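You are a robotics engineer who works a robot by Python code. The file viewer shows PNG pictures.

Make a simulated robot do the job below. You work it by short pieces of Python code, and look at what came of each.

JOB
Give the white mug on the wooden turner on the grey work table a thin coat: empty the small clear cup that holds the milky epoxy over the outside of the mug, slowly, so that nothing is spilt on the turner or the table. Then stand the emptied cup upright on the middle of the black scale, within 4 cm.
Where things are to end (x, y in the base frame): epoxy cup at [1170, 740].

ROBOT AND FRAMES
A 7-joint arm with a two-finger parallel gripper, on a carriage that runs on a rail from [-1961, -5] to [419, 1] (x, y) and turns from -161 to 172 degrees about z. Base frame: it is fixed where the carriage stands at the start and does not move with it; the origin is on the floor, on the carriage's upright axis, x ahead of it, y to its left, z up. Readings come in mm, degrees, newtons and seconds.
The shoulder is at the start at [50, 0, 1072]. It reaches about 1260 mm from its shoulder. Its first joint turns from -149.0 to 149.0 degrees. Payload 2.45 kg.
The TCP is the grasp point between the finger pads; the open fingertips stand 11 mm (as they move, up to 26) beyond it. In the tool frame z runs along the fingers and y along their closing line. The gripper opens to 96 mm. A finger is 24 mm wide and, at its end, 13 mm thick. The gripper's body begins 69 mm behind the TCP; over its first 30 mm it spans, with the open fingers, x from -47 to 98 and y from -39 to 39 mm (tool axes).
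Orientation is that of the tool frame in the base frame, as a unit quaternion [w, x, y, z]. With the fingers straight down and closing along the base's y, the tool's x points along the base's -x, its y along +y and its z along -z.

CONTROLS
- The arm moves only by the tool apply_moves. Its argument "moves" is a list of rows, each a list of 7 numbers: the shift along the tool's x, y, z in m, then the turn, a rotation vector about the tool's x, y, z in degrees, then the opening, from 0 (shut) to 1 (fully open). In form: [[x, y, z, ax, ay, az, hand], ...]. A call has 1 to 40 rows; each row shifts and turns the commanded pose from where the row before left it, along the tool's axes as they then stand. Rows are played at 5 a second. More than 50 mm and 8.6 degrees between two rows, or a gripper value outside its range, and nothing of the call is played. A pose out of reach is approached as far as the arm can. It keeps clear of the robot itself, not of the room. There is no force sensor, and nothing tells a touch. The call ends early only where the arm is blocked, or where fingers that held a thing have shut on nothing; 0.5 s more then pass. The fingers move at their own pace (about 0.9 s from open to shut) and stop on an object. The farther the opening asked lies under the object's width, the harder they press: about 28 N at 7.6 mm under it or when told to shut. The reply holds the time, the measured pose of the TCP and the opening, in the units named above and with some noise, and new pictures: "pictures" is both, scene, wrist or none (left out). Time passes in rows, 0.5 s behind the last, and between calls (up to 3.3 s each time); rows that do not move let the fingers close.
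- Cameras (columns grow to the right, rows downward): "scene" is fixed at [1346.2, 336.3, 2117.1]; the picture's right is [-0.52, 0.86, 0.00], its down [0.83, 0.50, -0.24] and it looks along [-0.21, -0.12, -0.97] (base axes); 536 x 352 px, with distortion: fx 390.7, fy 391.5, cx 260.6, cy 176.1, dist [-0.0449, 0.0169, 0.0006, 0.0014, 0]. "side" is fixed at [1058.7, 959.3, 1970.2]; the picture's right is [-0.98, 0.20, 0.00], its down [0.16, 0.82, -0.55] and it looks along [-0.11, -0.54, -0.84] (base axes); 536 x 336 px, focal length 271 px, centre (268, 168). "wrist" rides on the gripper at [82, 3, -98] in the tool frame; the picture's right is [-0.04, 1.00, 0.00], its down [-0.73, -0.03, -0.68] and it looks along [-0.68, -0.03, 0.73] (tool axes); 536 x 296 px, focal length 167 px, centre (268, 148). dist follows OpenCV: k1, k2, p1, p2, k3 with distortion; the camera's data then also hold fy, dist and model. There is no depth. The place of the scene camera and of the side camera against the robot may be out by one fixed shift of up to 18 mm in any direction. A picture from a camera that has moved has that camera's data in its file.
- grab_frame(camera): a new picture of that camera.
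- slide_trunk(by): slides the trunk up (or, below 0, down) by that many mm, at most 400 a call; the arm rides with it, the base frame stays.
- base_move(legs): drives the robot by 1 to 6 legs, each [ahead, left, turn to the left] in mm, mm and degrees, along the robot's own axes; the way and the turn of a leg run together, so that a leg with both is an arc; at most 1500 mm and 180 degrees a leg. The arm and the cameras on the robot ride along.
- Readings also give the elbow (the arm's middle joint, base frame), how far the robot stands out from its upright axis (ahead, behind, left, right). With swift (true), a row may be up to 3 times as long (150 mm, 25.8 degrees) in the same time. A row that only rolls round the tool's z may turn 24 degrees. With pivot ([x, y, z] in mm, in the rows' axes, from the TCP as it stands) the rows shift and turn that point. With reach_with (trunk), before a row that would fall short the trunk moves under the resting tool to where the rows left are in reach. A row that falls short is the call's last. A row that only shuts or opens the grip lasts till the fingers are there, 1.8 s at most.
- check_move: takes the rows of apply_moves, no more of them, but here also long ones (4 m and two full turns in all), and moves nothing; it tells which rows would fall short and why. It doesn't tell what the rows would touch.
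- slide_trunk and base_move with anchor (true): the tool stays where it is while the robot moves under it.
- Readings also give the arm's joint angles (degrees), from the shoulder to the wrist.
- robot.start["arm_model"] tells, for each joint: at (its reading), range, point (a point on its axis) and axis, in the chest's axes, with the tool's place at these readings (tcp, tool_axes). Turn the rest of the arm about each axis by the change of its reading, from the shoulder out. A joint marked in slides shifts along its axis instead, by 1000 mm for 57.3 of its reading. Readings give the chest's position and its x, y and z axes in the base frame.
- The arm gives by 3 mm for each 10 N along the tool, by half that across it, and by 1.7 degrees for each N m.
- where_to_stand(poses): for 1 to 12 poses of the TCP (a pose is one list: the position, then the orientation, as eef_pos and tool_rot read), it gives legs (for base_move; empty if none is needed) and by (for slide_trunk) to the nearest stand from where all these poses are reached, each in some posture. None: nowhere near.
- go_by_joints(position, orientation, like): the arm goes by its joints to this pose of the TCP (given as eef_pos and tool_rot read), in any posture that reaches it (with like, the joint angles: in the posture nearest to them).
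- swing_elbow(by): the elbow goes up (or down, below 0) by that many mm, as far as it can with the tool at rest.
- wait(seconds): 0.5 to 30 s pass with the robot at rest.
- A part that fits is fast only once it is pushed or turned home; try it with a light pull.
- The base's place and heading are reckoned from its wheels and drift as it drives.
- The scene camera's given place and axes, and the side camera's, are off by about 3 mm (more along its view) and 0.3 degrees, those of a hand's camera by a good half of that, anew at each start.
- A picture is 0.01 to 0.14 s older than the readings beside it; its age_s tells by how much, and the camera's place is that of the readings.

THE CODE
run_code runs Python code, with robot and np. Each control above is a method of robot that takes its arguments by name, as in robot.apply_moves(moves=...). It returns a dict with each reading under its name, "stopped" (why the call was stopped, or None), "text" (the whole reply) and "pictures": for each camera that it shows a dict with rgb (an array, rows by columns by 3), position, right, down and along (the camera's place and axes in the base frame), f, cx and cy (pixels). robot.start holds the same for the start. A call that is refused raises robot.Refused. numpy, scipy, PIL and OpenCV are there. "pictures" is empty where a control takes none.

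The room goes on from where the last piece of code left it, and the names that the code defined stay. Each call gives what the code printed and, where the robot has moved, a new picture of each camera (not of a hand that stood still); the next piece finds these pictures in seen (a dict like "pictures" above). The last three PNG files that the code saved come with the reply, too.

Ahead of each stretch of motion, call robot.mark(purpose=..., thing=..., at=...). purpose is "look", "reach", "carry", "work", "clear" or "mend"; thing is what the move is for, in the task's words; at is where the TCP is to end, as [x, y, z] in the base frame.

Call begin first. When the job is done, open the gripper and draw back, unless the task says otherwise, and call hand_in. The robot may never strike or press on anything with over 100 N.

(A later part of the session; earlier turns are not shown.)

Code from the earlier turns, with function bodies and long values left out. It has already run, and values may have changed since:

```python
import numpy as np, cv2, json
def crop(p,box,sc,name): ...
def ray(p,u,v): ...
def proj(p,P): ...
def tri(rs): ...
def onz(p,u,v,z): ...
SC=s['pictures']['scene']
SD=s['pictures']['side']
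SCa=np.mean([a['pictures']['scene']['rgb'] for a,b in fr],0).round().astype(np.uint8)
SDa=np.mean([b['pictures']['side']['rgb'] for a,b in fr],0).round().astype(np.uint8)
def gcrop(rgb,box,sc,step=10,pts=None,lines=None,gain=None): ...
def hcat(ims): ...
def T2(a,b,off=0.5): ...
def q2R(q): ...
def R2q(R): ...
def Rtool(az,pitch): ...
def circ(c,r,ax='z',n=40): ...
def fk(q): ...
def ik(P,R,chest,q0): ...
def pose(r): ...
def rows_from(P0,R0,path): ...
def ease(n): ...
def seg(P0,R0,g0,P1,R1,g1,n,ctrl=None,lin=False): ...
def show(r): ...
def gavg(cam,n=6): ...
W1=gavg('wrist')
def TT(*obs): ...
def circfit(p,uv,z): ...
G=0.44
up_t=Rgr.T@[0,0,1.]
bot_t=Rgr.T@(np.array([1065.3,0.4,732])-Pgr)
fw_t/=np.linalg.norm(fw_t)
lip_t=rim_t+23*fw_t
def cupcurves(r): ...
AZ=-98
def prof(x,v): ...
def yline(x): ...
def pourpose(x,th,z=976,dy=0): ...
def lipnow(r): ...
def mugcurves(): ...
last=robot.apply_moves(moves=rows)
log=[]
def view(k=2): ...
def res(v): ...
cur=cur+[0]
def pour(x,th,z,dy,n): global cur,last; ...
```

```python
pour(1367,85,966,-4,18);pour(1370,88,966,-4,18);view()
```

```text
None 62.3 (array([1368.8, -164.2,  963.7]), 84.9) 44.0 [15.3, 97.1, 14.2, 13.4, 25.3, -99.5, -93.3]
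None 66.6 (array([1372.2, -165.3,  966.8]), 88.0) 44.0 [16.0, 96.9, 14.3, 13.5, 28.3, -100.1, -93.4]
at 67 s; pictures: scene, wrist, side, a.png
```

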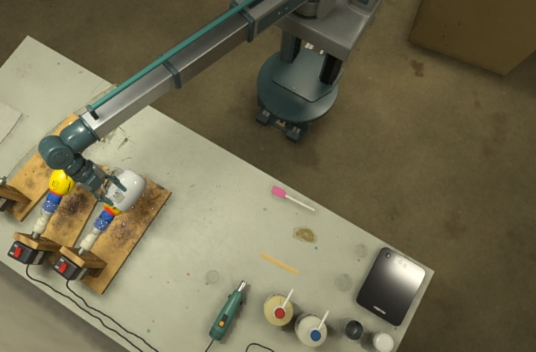

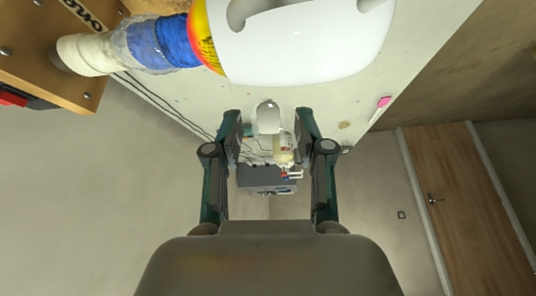

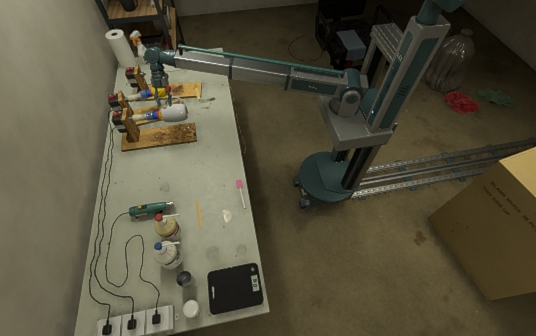

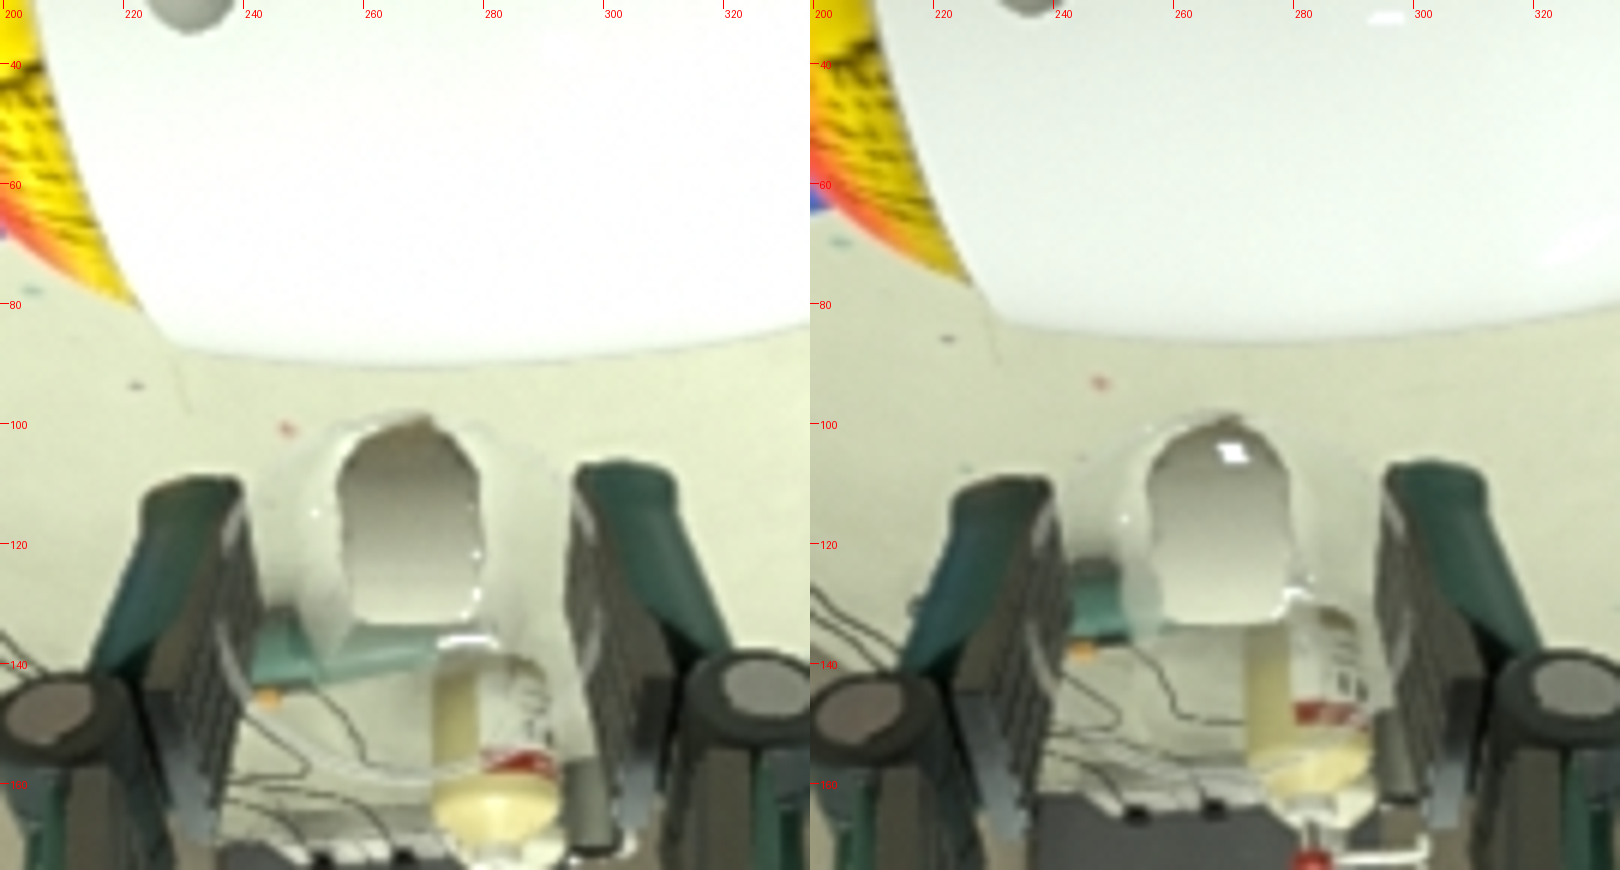

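```python
pour(1365,93,965,-5,20);pour(1358,98,965,-5,20);view()
```

```text
None 70.8 (array([1368.8, -166.2,  965.3]), 93.0) 44.0 [17.3, 96.3, 14.3, 13.5, 33.4, -100.2, -94.1]
None 74.9 (array([1363.4, -164.9,  965.8]), 97.9) 44.0 [18.4, 95.7, 14.2, 13.4, 38.1, -100.8, -94.4]
at 75 s; pictures: scene, wrist, side, a.png
```

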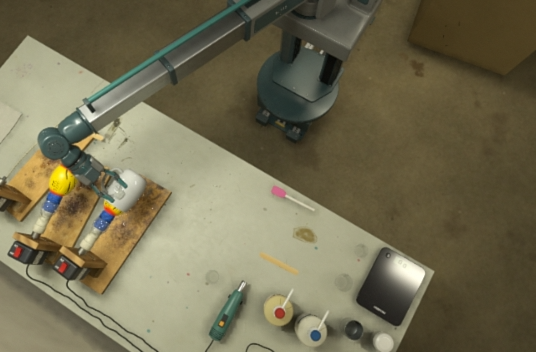

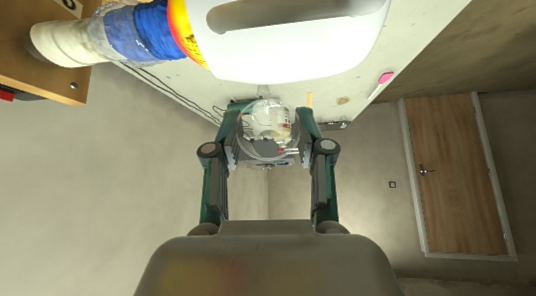

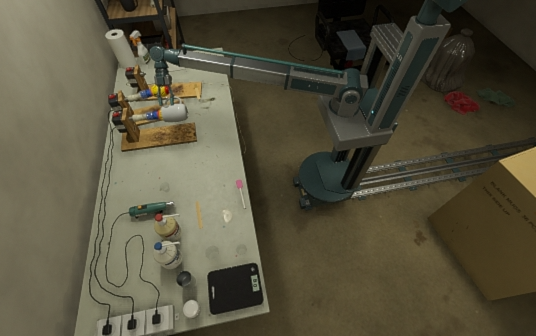

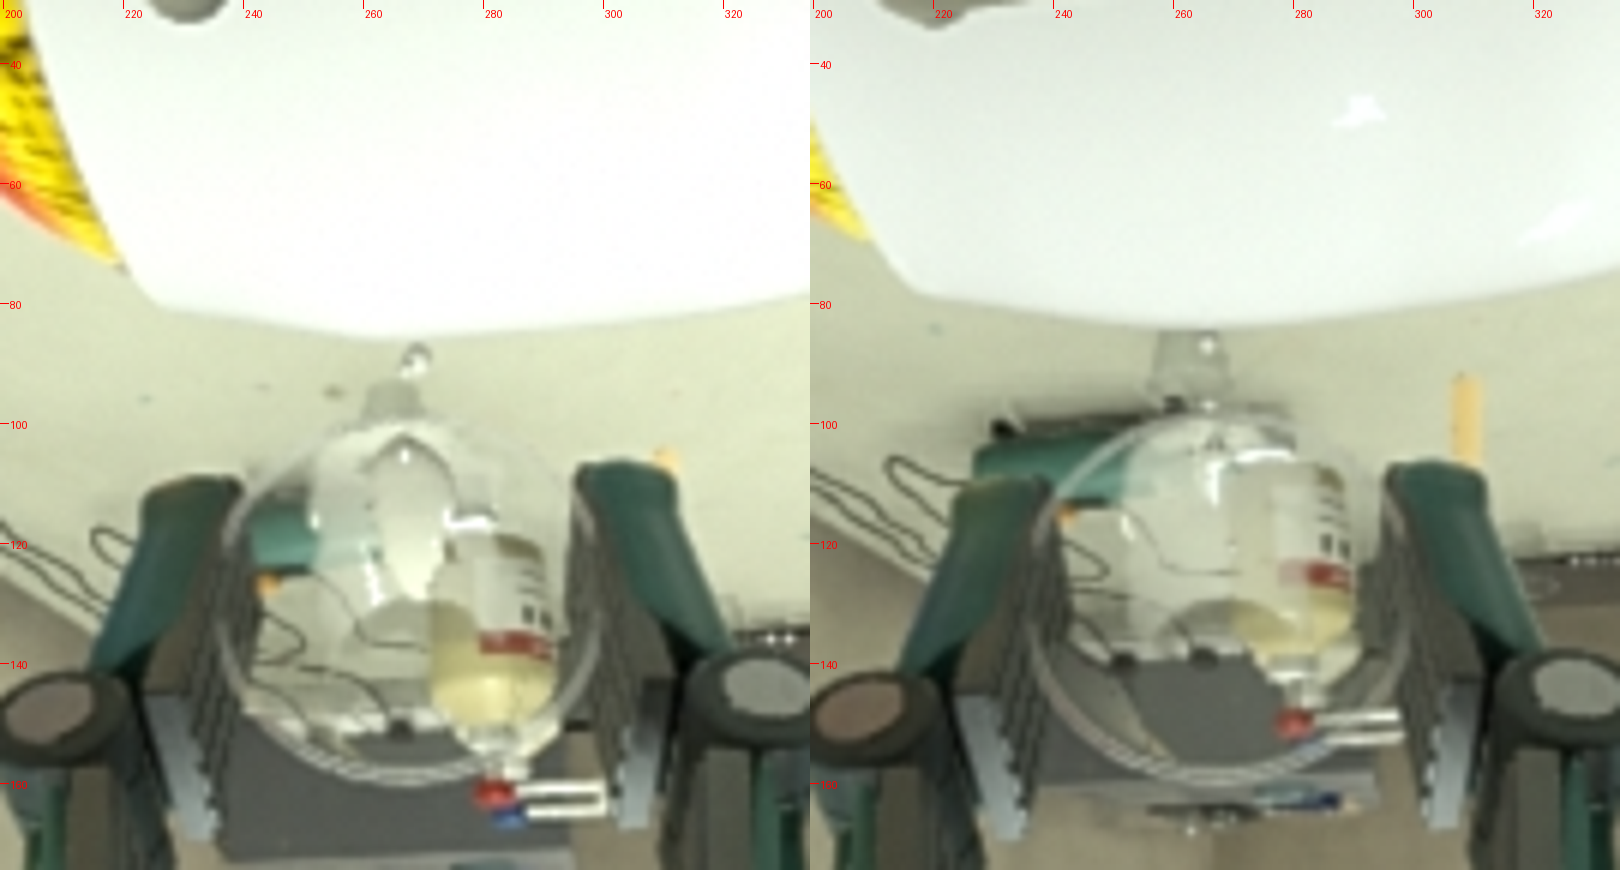

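```python
pour(1337,113,968,-5,20)
last=robot.wait(seconds=4)
W9=gavg('wrist')
hcat([gcrop(log[-1]['pictures']['wrist']['rgb'],(220,65,320,175),8,20),gcrop(W9['rgb'],(220,65,320,175),8,20)]).save('a.png')
S9=gavg('scene');D9=gavg('side')
hcat([gcrop(SDa,(130,90,220,160),9),gcrop(D9['rgb'],(130,90,220,160),9)]).save('b.png')
```

```text
None 79.4 (array([1342.3, -166.2,  969. ]), 112.9) 44.0 [21.7, 93.5, 13.8, 13.0, 52.8, -102.8, -95.3]
at 83 s; pictures: scene, wrist, side, a.png, b.png
```

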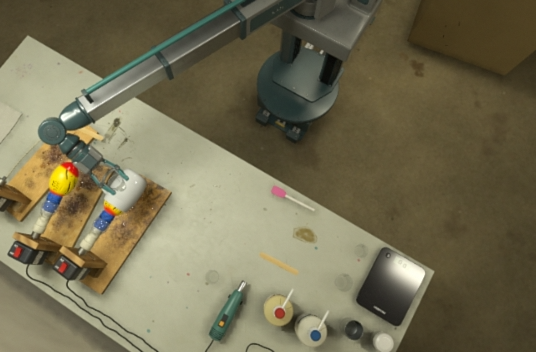

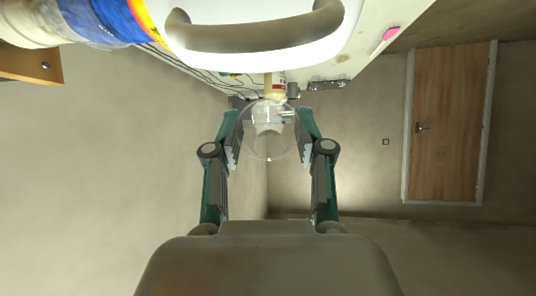

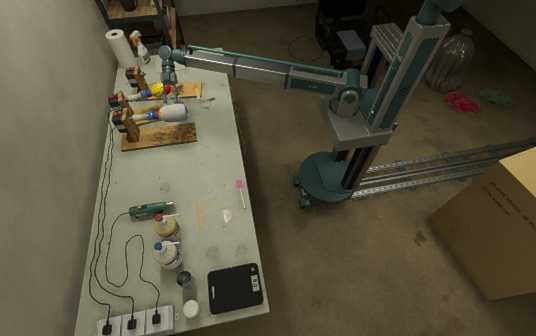

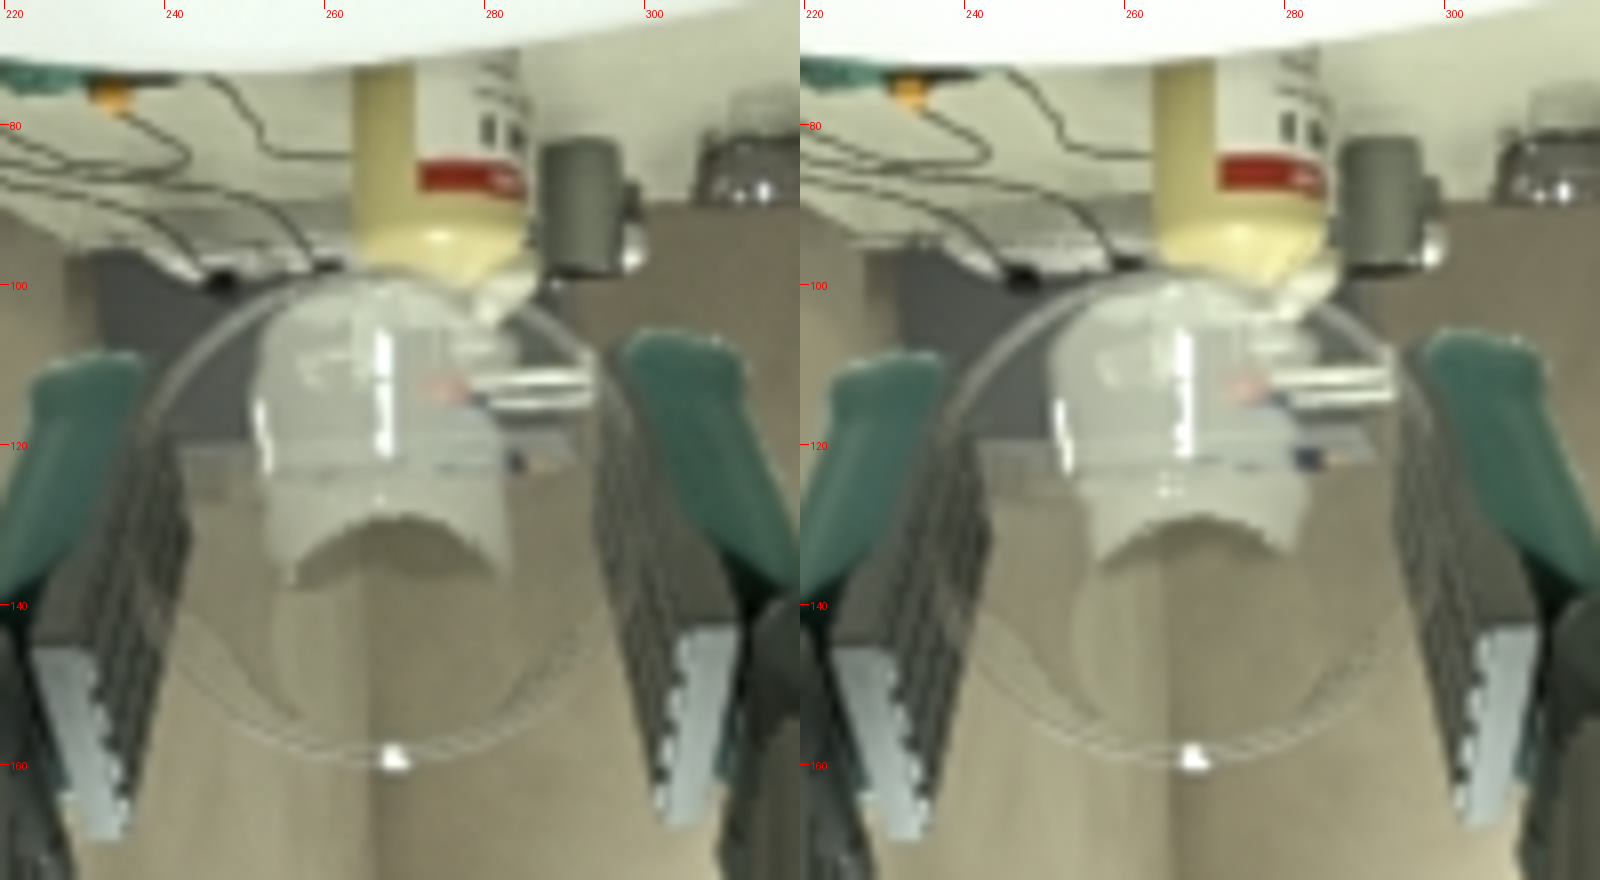

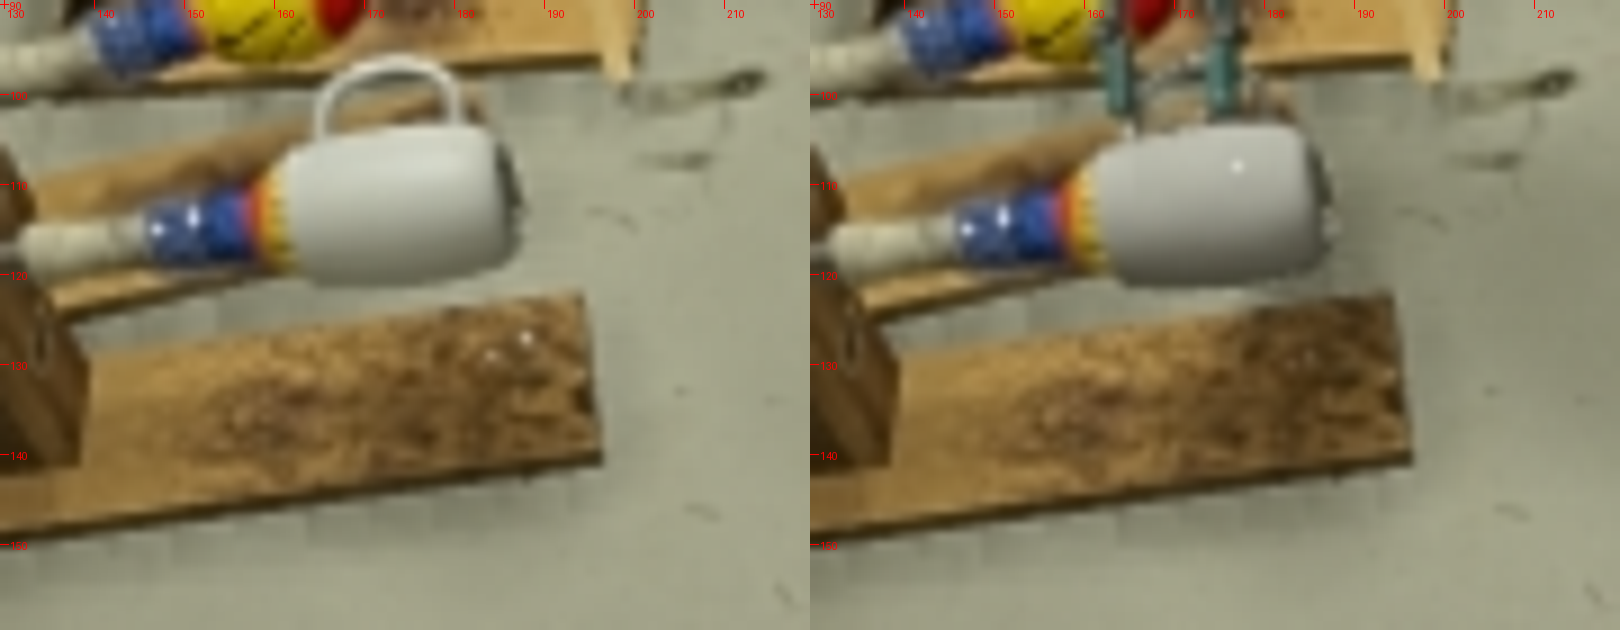

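```python
last=robot.wait(seconds=4)
W10=gavg('wrist')
hcat([gcrop(W9['rgb'],(220,65,320,175),8,20),gcrop(W10['rgb'],(220,65,320,175),8,20)]).save('a.png')
print('scale corners scene',[onz(SC,u,v,759).tolist() for u,v in[(382.5,244.5),(427,269),(398.5,328),(353.5,301)]])
print('scale corners side',[onz(SD,u,v,759).tolist() for u,v in[(256.5,261.5),(263.5,303),(209.7,315),(206.5,271.5)]])
print('lcd',TT((W1,380.8,131.7),(SD,259,290)),TT((W1,377.3,139.8),(SD,252.7,291)))
print('pump red',T2((279.5,313),(158.5,217.5)),T2((292.3,289),(178.5,214.7)),'blue',T2((315.3,335),(157.7,246)),T2((327.7,311),(179,242.5)))
print('grey cup',T2((353.3,329.5),(183.2,278)),'white',T2((383,342.5),(190,308)),'cups',T2((343,282),(211.7,251.5)),T2((360.7,250.3),(241,248.8)))
```

```text
scale corners scene [[1048.8, 647.3, 759.0], [1044.0, 816.0, 759.0], [1264.2, 817.5, 759.0], [1265.1, 649.2, 759.0]]
scale corners side [[1048.1, 650.8, 759.0], [1048.7, 816.6, 759.0], [1264.4, 816.9, 759.0], [1264.5, 649.9, 759.0]]
lcd (array([1054.4,  768.1,  751.2]), [2.3, 2.3]) (array([1080.1,  767.6,  753.8]), [2.9, 2.9])
pump red (array([1414.1,  443.3,  923.9]), [2.1, 2.1]) (array([1336.2,  442.2,  913.9]), [2.4, 2.4]) blue (array([1414. ,  562.7,  923.7]), [1.0, 1.0]) (array([1336.5,  562.3,  915. ]), [2.5, 2.5])
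grey cup (array([1344.9,  675.9,  824.6]), [0.5, 0.5]) white (array([1330.6,  784.3,  792.4]), [0.8, 0.8]) cups (array([1230.6,  584.2,  794.8]), [2.4, 2.4]) (array([1106. ,  590.6,  772.6]), [2.3, 2.3])
at 87 s; pictures: scene, wrist, side, a.png
```

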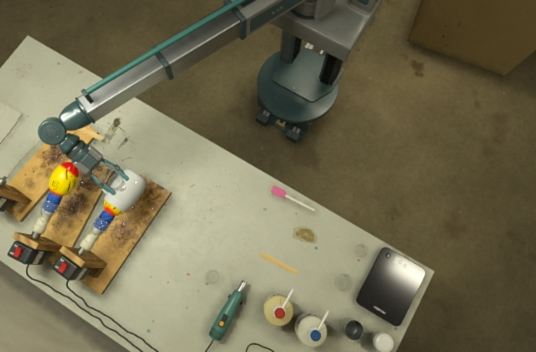

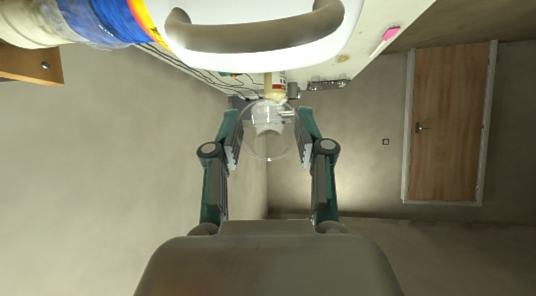

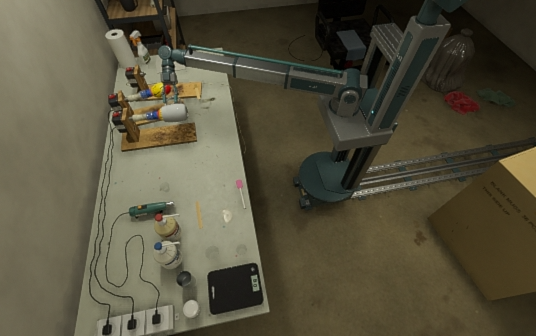

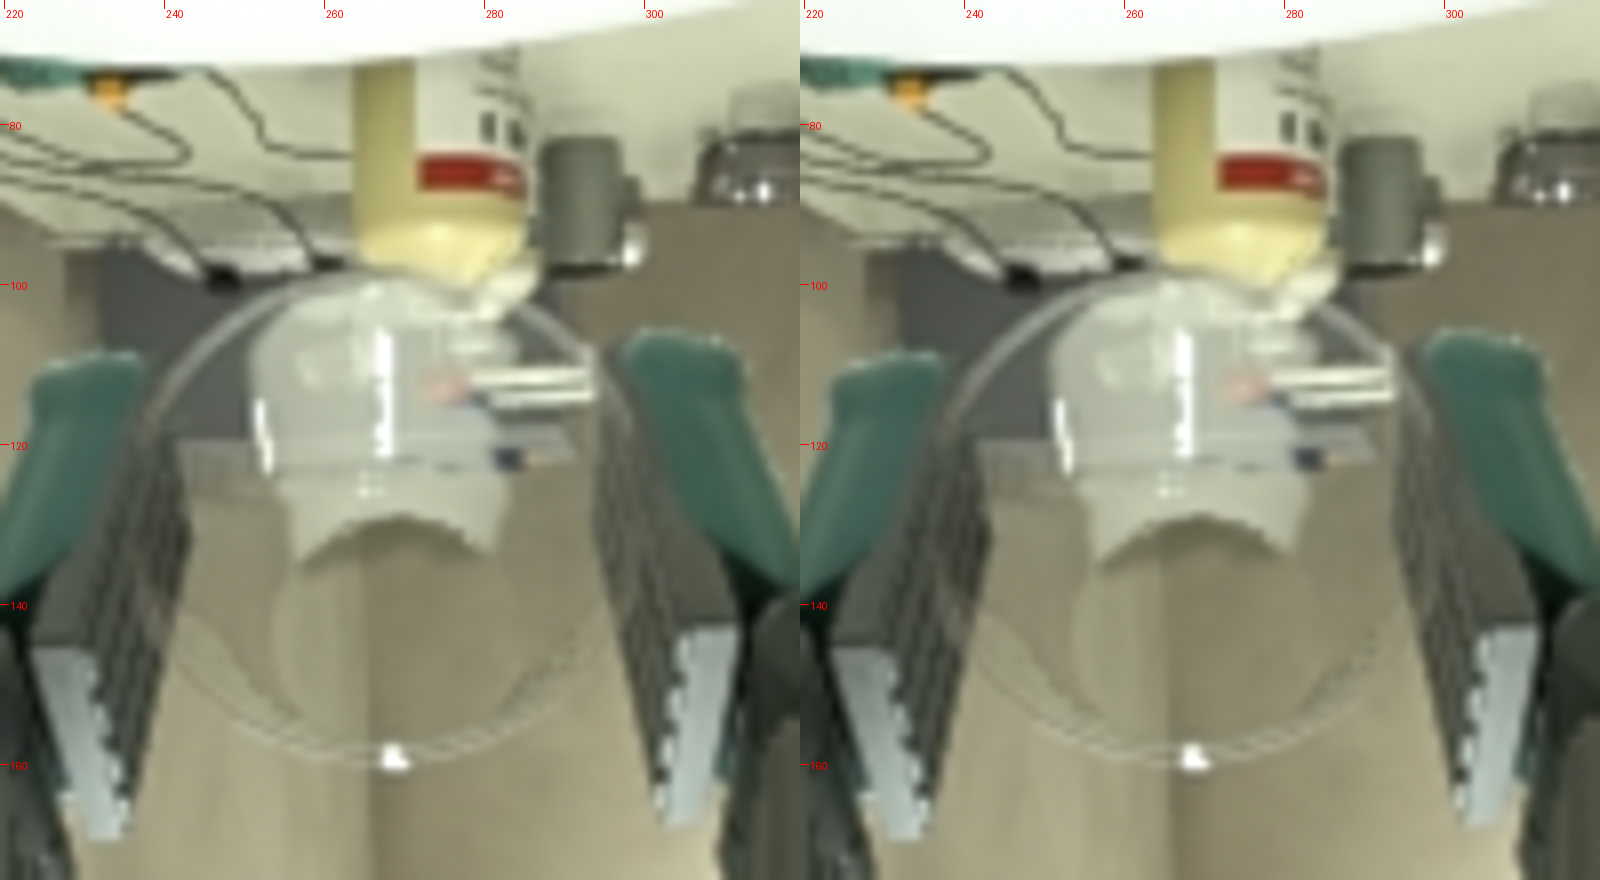

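```python
P0,R0=pose(last);L0,th0=lipnow(last)
path=[];n=16
for t in ease(n):
    R=Rtool(AZ,30+th0*(1-t)+25*t);L=L0+np.array([0,0,1.])*(42*t**1.3)
    path.append((L-R@lip_t,R,G))
Rs=Rtool(-25,30);
Pset=np.array([1166,738,752.])-Rs@bot_t
Pa,Ra,_=path[-1]
path+=seg(Pa,Ra,G,Pset+[0,0,55],Rs,G,32,ctrl=[[1270,170,1040],[1160,700,980]])
rows=rows_from(P0,R0,path);A=np.array(rows)
print(Pset,np.linalg.norm(A[:,:3],axis=1).max(),np.linalg.norm(A[:,3:6],axis=1).max())
# clearance of the cup's bottom edge over the mug
tt=np.linspace(0,2*np.pi,24);sd=np.cross(fw_t,up_t);E=bot_t+16.5*(np.outer(np.cos(tt),fw_t)+np.outer(np.sin(tt),sd))
print([int((np.hypot((P+E@R.T)[:,1]+165,(P+E@R.T)[:,2]-902)-49).min()) for P,R,g in path[:22]])
q=np.array([21,93,13,52,-102,-95.])
for P,R,g in path[3::4]+[(Pset,Rs,G)]:
    q=ik(P,R,np.array([407,1,1072]),q);print(P.round(),(P-R[:,2]*217).round(),q.round(1))
print(robot.check_move(moves=rows_from(P0,R0,path[1::2]+[(Pset,Rs,G)]))['text'])
```

```text
[1161.25293373  740.75388835  782.98711766] 0.052727902123382346 8.197705078125004
[44, 43, 42, 41, 40, 39, 37, 35, 33, 32, 31, 30, 30, 30, 30, 30, 31, 34, 40, 50, 66, 87]
[1343. -163. 1002.] [1324. -298. 1170.] [  19.    96.1   13.3   39.3 -101.7  -94.7]
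[1345. -149. 1010.] [1341. -182. 1224.] [  11.7   99.5   13.     9.1 -100.   -92.2]
[1347. -139. 1014.] [1358.  -61. 1216.] [  4.   99.1  13.  -21.5 -99.9 -89.6]
[1347. -137. 1016.] [1364.  -14. 1193.] [   1.    97.6   13.   -35.3 -100.2  -88.6]
[1337.  -96. 1018.] [1346.   31. 1194.] [ -1.9  97.8  12.5 -36.3 -99.7 -88.7]
[1309.   20. 1021.] [1295.  155. 1190.] [-10.4  97.9  11.5 -39.1 -98.9 -88.1]
[1269.  199. 1014.] [1221.  338. 1173.] [-23.8  96.9  10.9 -43.1 -98.4 -85.8]
[1225.  402.  989.] [1139.  537. 1135.] [-38.1  94.2  11.7 -47.8 -97.1 -83.5]
[1189.  578.  948.] [1068.  700. 1080.] [-48.8  90.5  13.4 -52.4 -93.5 -83.4]
[1168.  689.  899.] [1020.  792. 1018.] [-54.5  86.8  14.7 -56.5 -87.7 -85.1]
[1162.  733.  856.] [997. 819. 967.] [-56.6  83.9  15.1 -59.5 -81.9 -86.9]
[1161.  741.  838.] [991. 820. 946.] [-56.9  82.7  15.1 -60.7 -79.3 -87.7]
[1161.  741.  783.] [991. 820. 891.] [-56.9  79.5  15.3 -61.3 -77.8 -84.8]
every row is in reach
at 87 s; pictures: scene, wrist, side
```

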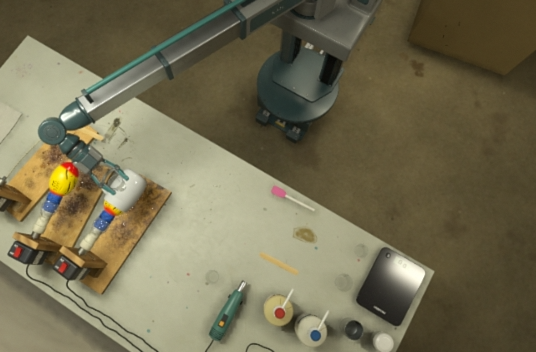

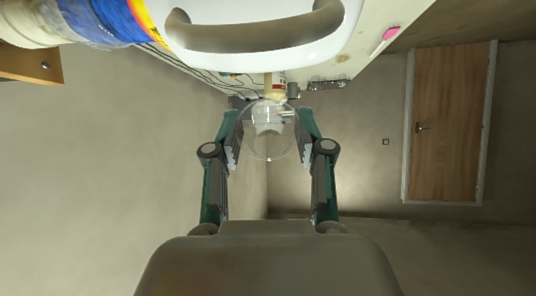

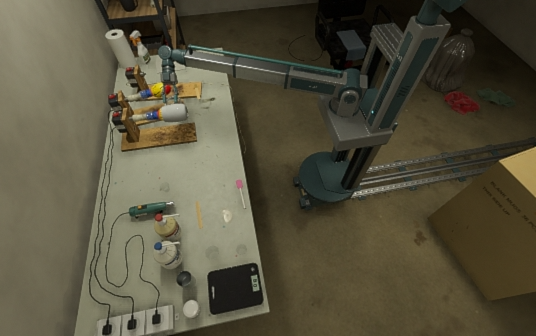

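```python
robot.mark(purpose='carry',thing='emptied epoxy cup to the black scale',at=Pset.tolist())
last=robot.apply_moves(moves=rows[:16],pictures='wrist');show(last);W11=last['pictures']['wrist']
assert last['stopped'] is None
P0,R0=pose(last)
last=robot.apply_moves(moves=rows_from(P0,R0,seg(P0,R0,G,Pset+[0,0,60],Rs,G,35,ctrl=[[1270,170,1040],[1160,700,980]])));show(last)
W12=gavg('wrist');r12=last;S12=gavg('scene');D12=gavg('side')
gcrop(W12['rgb'],(130,0,410,240),5,10,lines=[proj(W12,c)-.5 for c in cupcurves(last)]).save('a.png')
gcrop(W11['rgb'],(130,20,410,240),5,20).save('b.png')
hcat([gcrop(SCa,(80,150,180,260),8),gcrop(S12['rgb'],(80,150,180,260),8)]).save('c.png')
```

```text
{'stopped': None, 'clock': 91.2, 'eef_pos': [1347.5, -136.1, 1016.0], 'tool_rot': [-0.226, -0.625, 0.722, -0.194], 'grip_width': 44.0, 'joint angles': [1.0, 97.7, 13.4, 12.7, -35.0, -100.5, -88.4], 'chest position': [407.0, 0.9, 1071.6], 'robot x, y, heading': [407.0, 3.3, 0.2]}
{'stopped': None, 'clock': 98.6, 'eef_pos': [1158.2, 739.6, 840.2], 'tool_rot': [0.11, 0.844, -0.189, 0.49], 'grip_width': 44.0, 'joint angles': [-56.9, 82.7, 15.3, 14.7, -61.0, -79.5, -87.5], 'chest position': [407.0, 0.9, 1071.6], 'robot x, y, heading': [407.0, 3.3, 0.2]}
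at 99 s; pictures: scene, wrist, side, a.png, b.png, c.png
```

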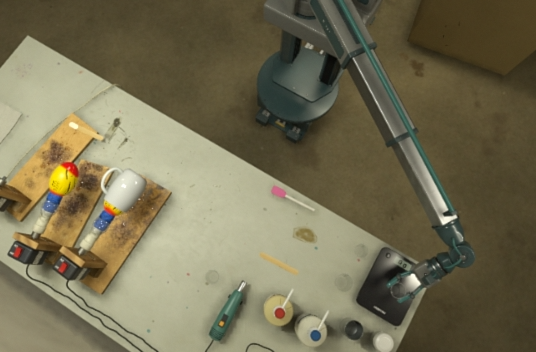

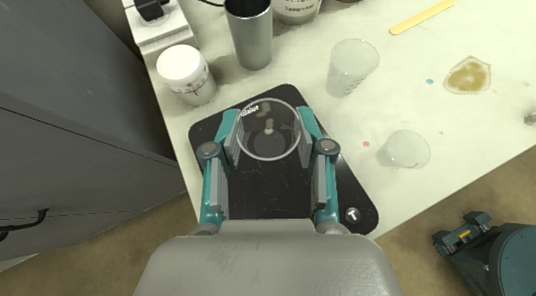

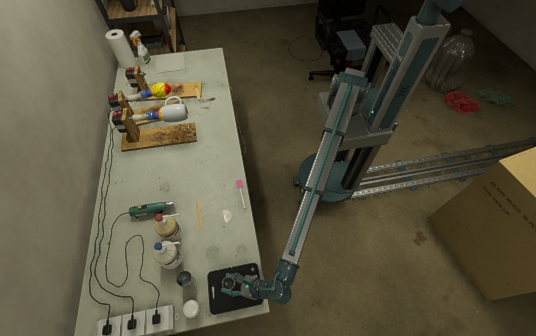

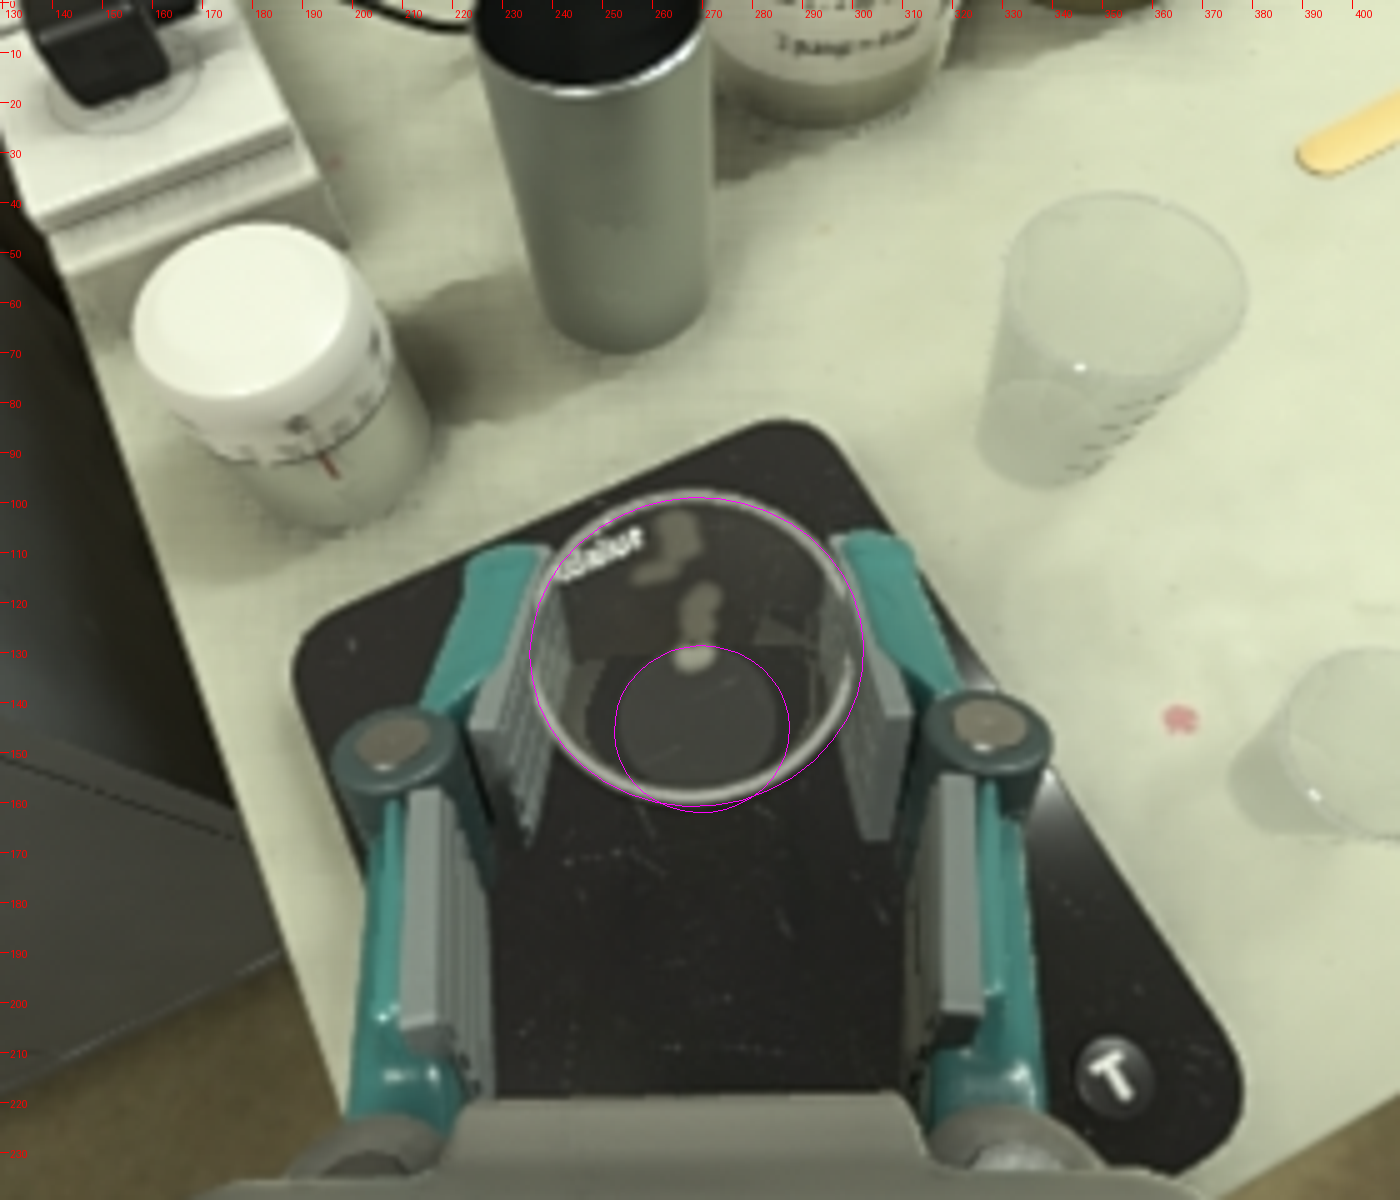

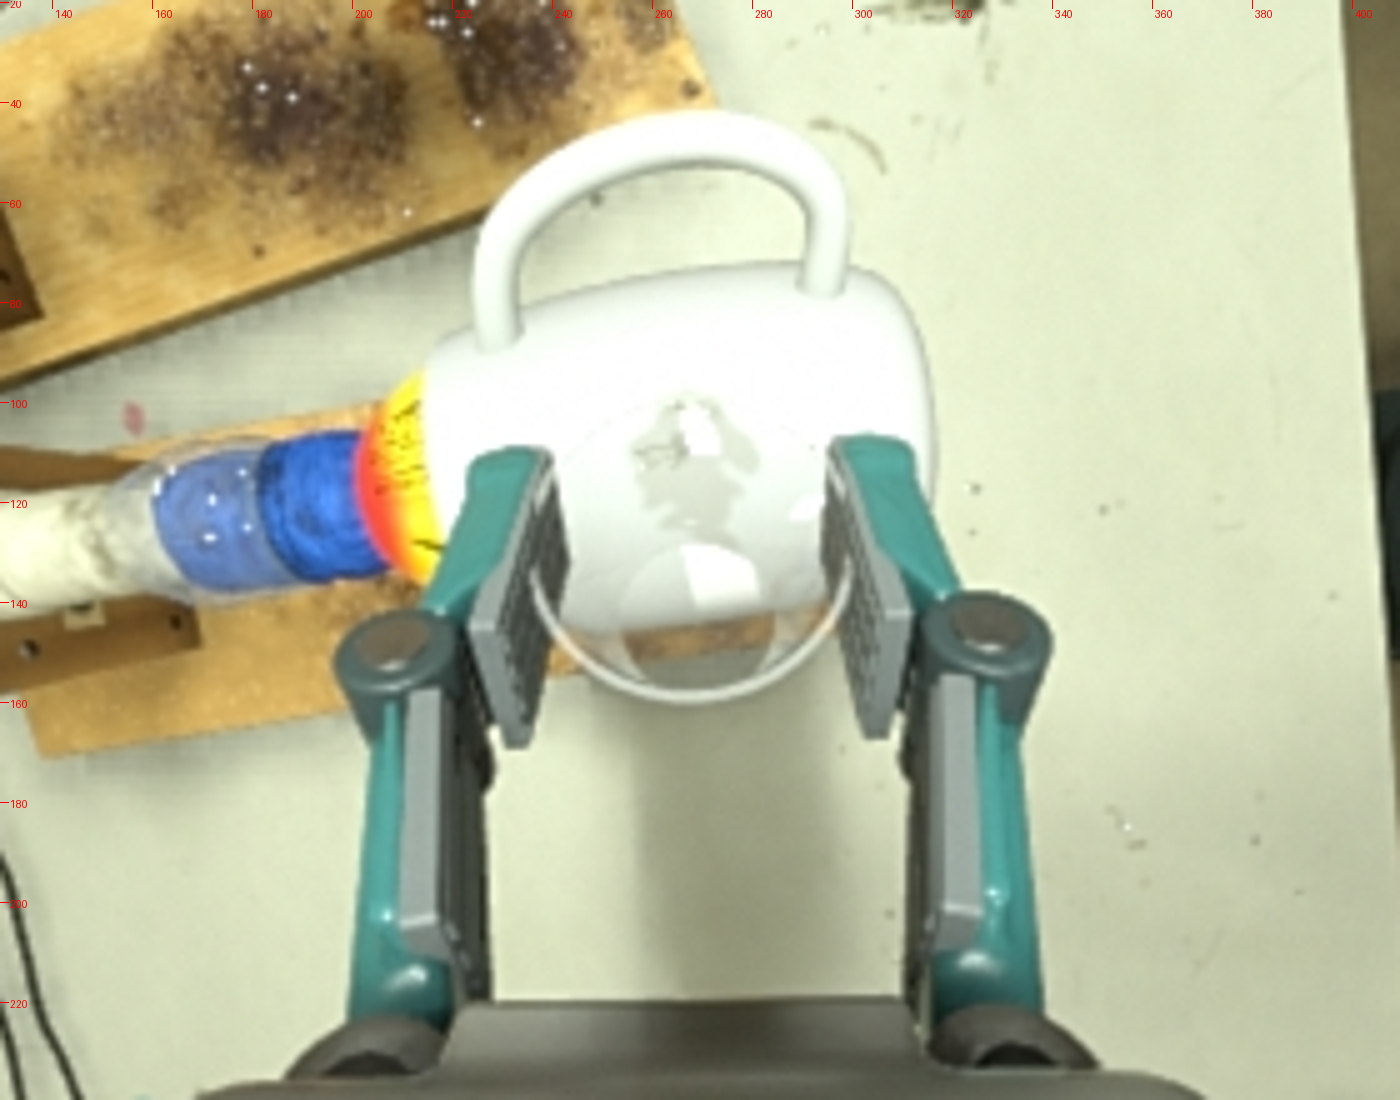

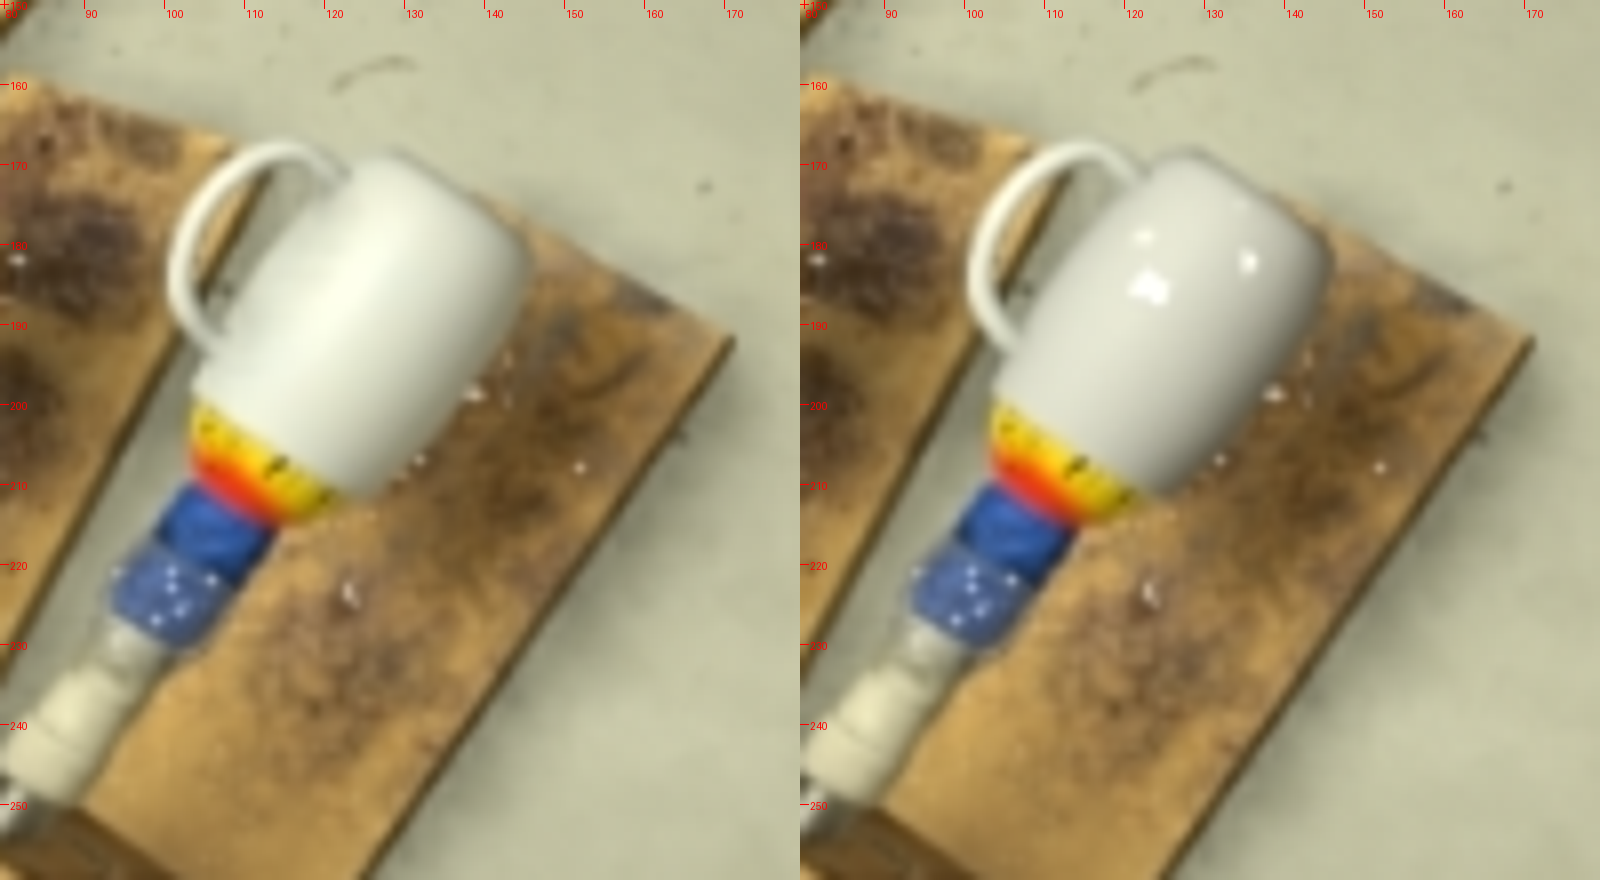

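```python
print('reddot',TT((W12,365.6,143.2),(W1,312.3,150)))
for z in (745,750,755,760):
    e1=[onz(W12,u+.5,v+.5,z) for u,v in[(300,93.5),(345,163),(360,185.5),(372,203)]]
    e2=[onz(W12,u+.5,v+.5,z) for u,v in[(190,143),(199,169)]]
    e3=[onz(W12,u+.5,v+.5,z) for u,v in[(200,120),(240,101),(275,85.3)]]
    print(z,[e[1] for e in e1],[e[1] for e in e2],[e[0] for e in e3],onz(W12,353,215,z))
    print('   W1',onz(W1,335.5,180.3,z),onz(W1,326.5,168.5,z),onz(W1,393.5,144.5,z))
gcrop(W12['rgb'],(180,75,385,240),8,10).save('a.png')
```

```text
reddot (array([1128.4,  606.5,  733.3]), [0.3, 0.3])
745 [np.float64(653.0), np.float64(653.6), np.float64(653.3), np.float64(652.7)] [np.float64(825.4), np.float64(826.0)] [np.float64(1262.0), np.float64(1264.1), np.float64(1264.5)] [1062.1  680.5  745. ]
   W1 [1265.7  702.4  745. ] [1200.4  658.4  745. ] [1102.9  827.1  745. ]
750 [np.float64(655.4), np.float64(656.0), np.float64(655.7), np.float64(655.1)] [np.float64(823.7), np.float64(824.4)] [np.float64(1258.6), np.float64(1260.6), np.float64(1261.0)] [1063.4  682.3  750. ]
   W1 [1258.8  699.4  750. ] [1194.4  656.   750. ] [1098.3  822.3  750. ]
755 [np.float64(657.8), np.float64(658.4), np.float64(658.1), np.float64(657.5)] [np.float64(822.1), np.float64(822.7)] [np.float64(1255.2), np.float64(1257.2), np.float64(1257.6)] [1064.7  684.   755. ]
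   W1 [1251.9  696.3  755. ] [1188.4  653.5  755. ] [1093.7  817.4  755. ]
760 [np.float64(660.2), np.float64(660.7), np.float64(660.5), np.float64(659.9)] [np.float64(820.5), np.float64(821.1)] [np.float64(1251.8), np.float64(1253.8), np.float64(1254.1)] [1066.   685.8  760. ]
   W1 [1244.9  693.2  760. ] [1182.4  651.1  760. ] [1089.1  812.6  760. ]
at 99 s; pictures: a.png
```

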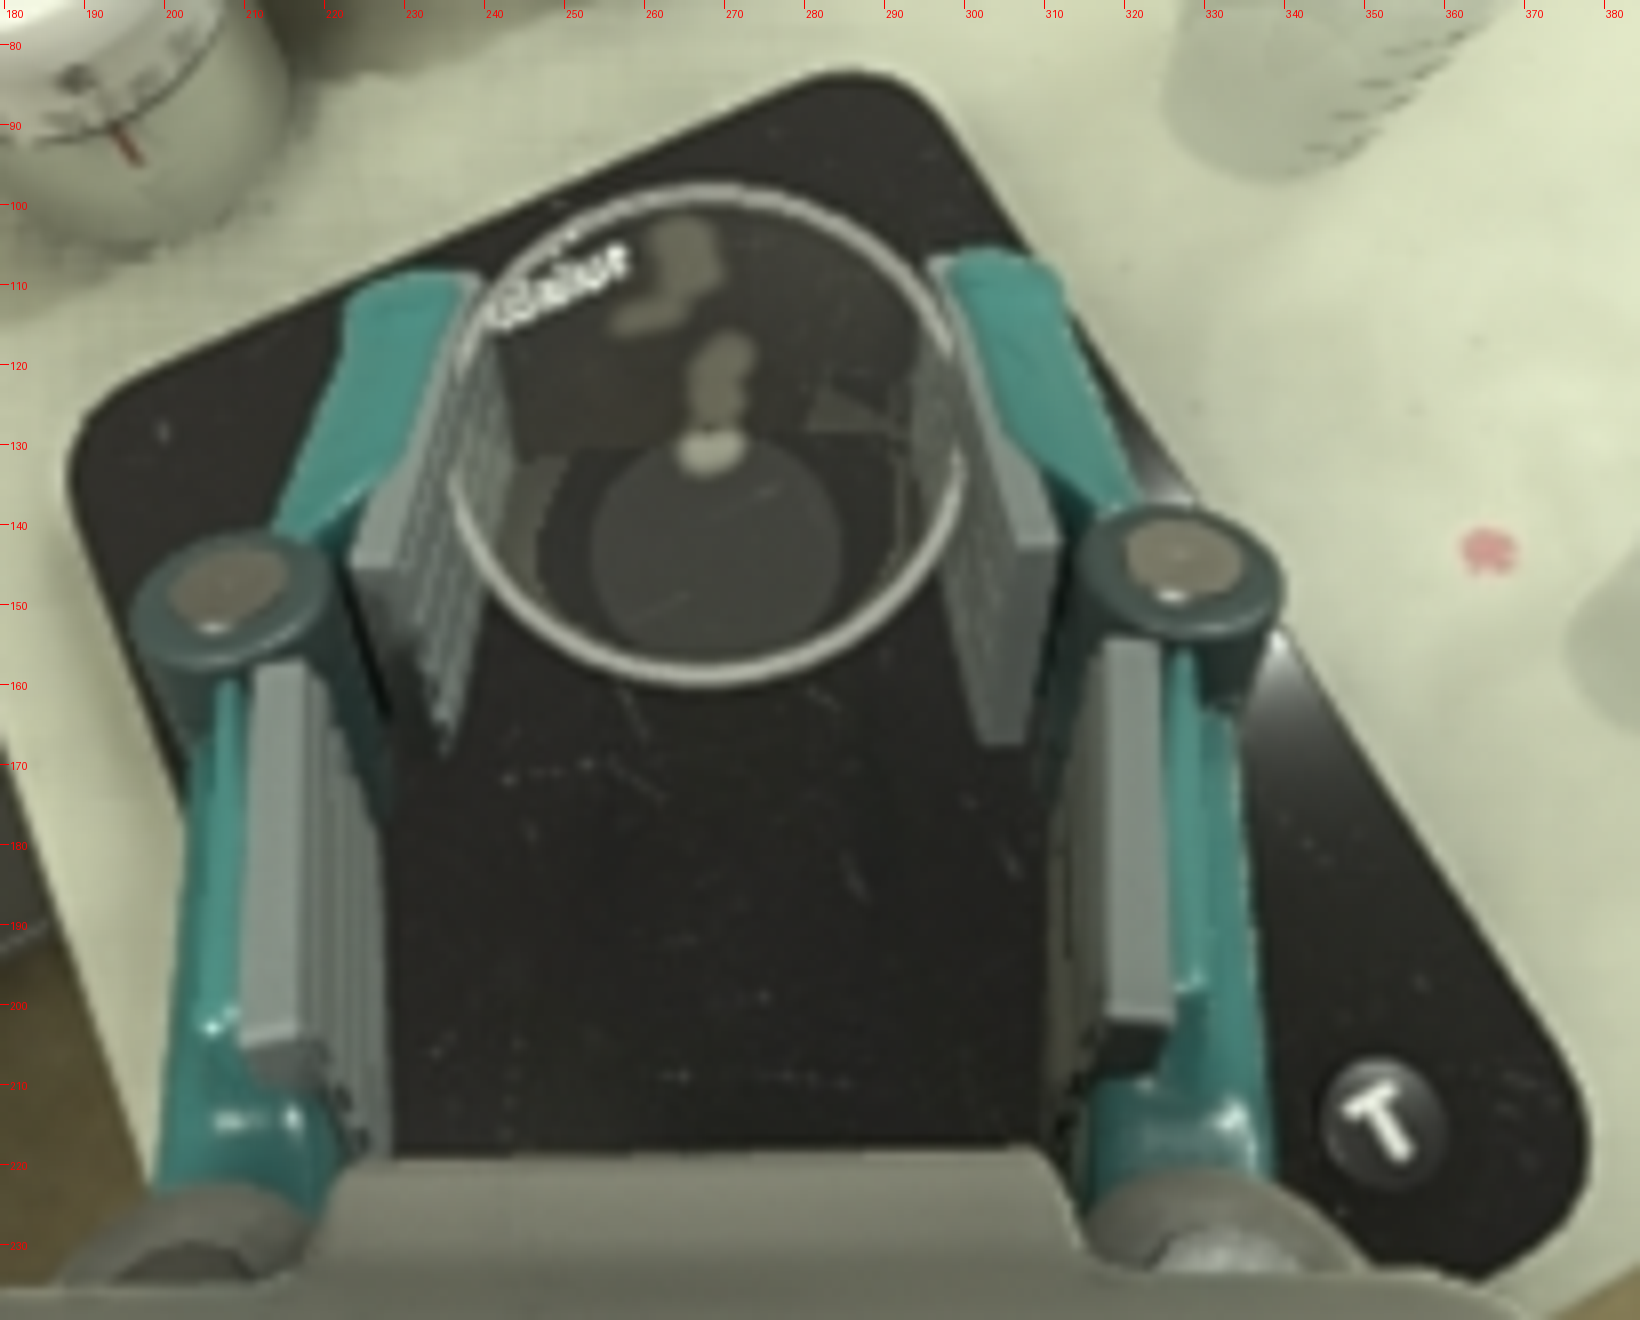

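```python
P0,R0=pose(last)
Pset=np.array([1164,740,750.5])-Rs@bot_t
robot.mark(purpose='carry',thing='emptied epoxy cup to the black scale',at=Pset.tolist())
last=robot.apply_moves(moves=rows_from(P0,R0,seg(P0,R0,G,Pset,Rs,G,10)));show(last);print(Pset,lipnow(last))
W13=gavg('wrist');r13=last;S13=gavg('scene');D13=gavg('side')
gcrop(W13['rgb'],(160,50,420,250),6,10,lines=[proj(W13,c)-.5 for c in cupcurves(last)]+[proj(W13,[[1044,655.7,750],[1260.3,655.7,750],[1259,824,750],[1044,824,750]])-.5],pts=proj(W13,[[1063.4,682.3,750],[1128.4,606.5,733.3]])-.5).save('a.png')
hcat([gcrop(S13['rgb'],(345,230,465,340),6),gcrop(D13['rgb'],(195,250,295,330),8)]).save('b.png')
```

```text
{'stopped': None, 'clock': 101.7, 'eef_pos': [1160.8, 743.6, 781.5], 'tool_rot': [0.109, 0.846, -0.183, 0.488], 'grip_width': 44.0, 'joint angles': [-56.9, 79.4, 15.6, 15.1, -61.4, -77.7, -85.2], 'chest position': [406.9, 0.8, 1071.6], 'robot x, y, heading': [407.0, 3.3, 0.3]}
[1159.25293373  742.75388835  781.48711766] (array([1186.4,  731.3,  789.6]), 0.3)
at 102 s; pictures: scene, wrist, side, a.png, b.png
```

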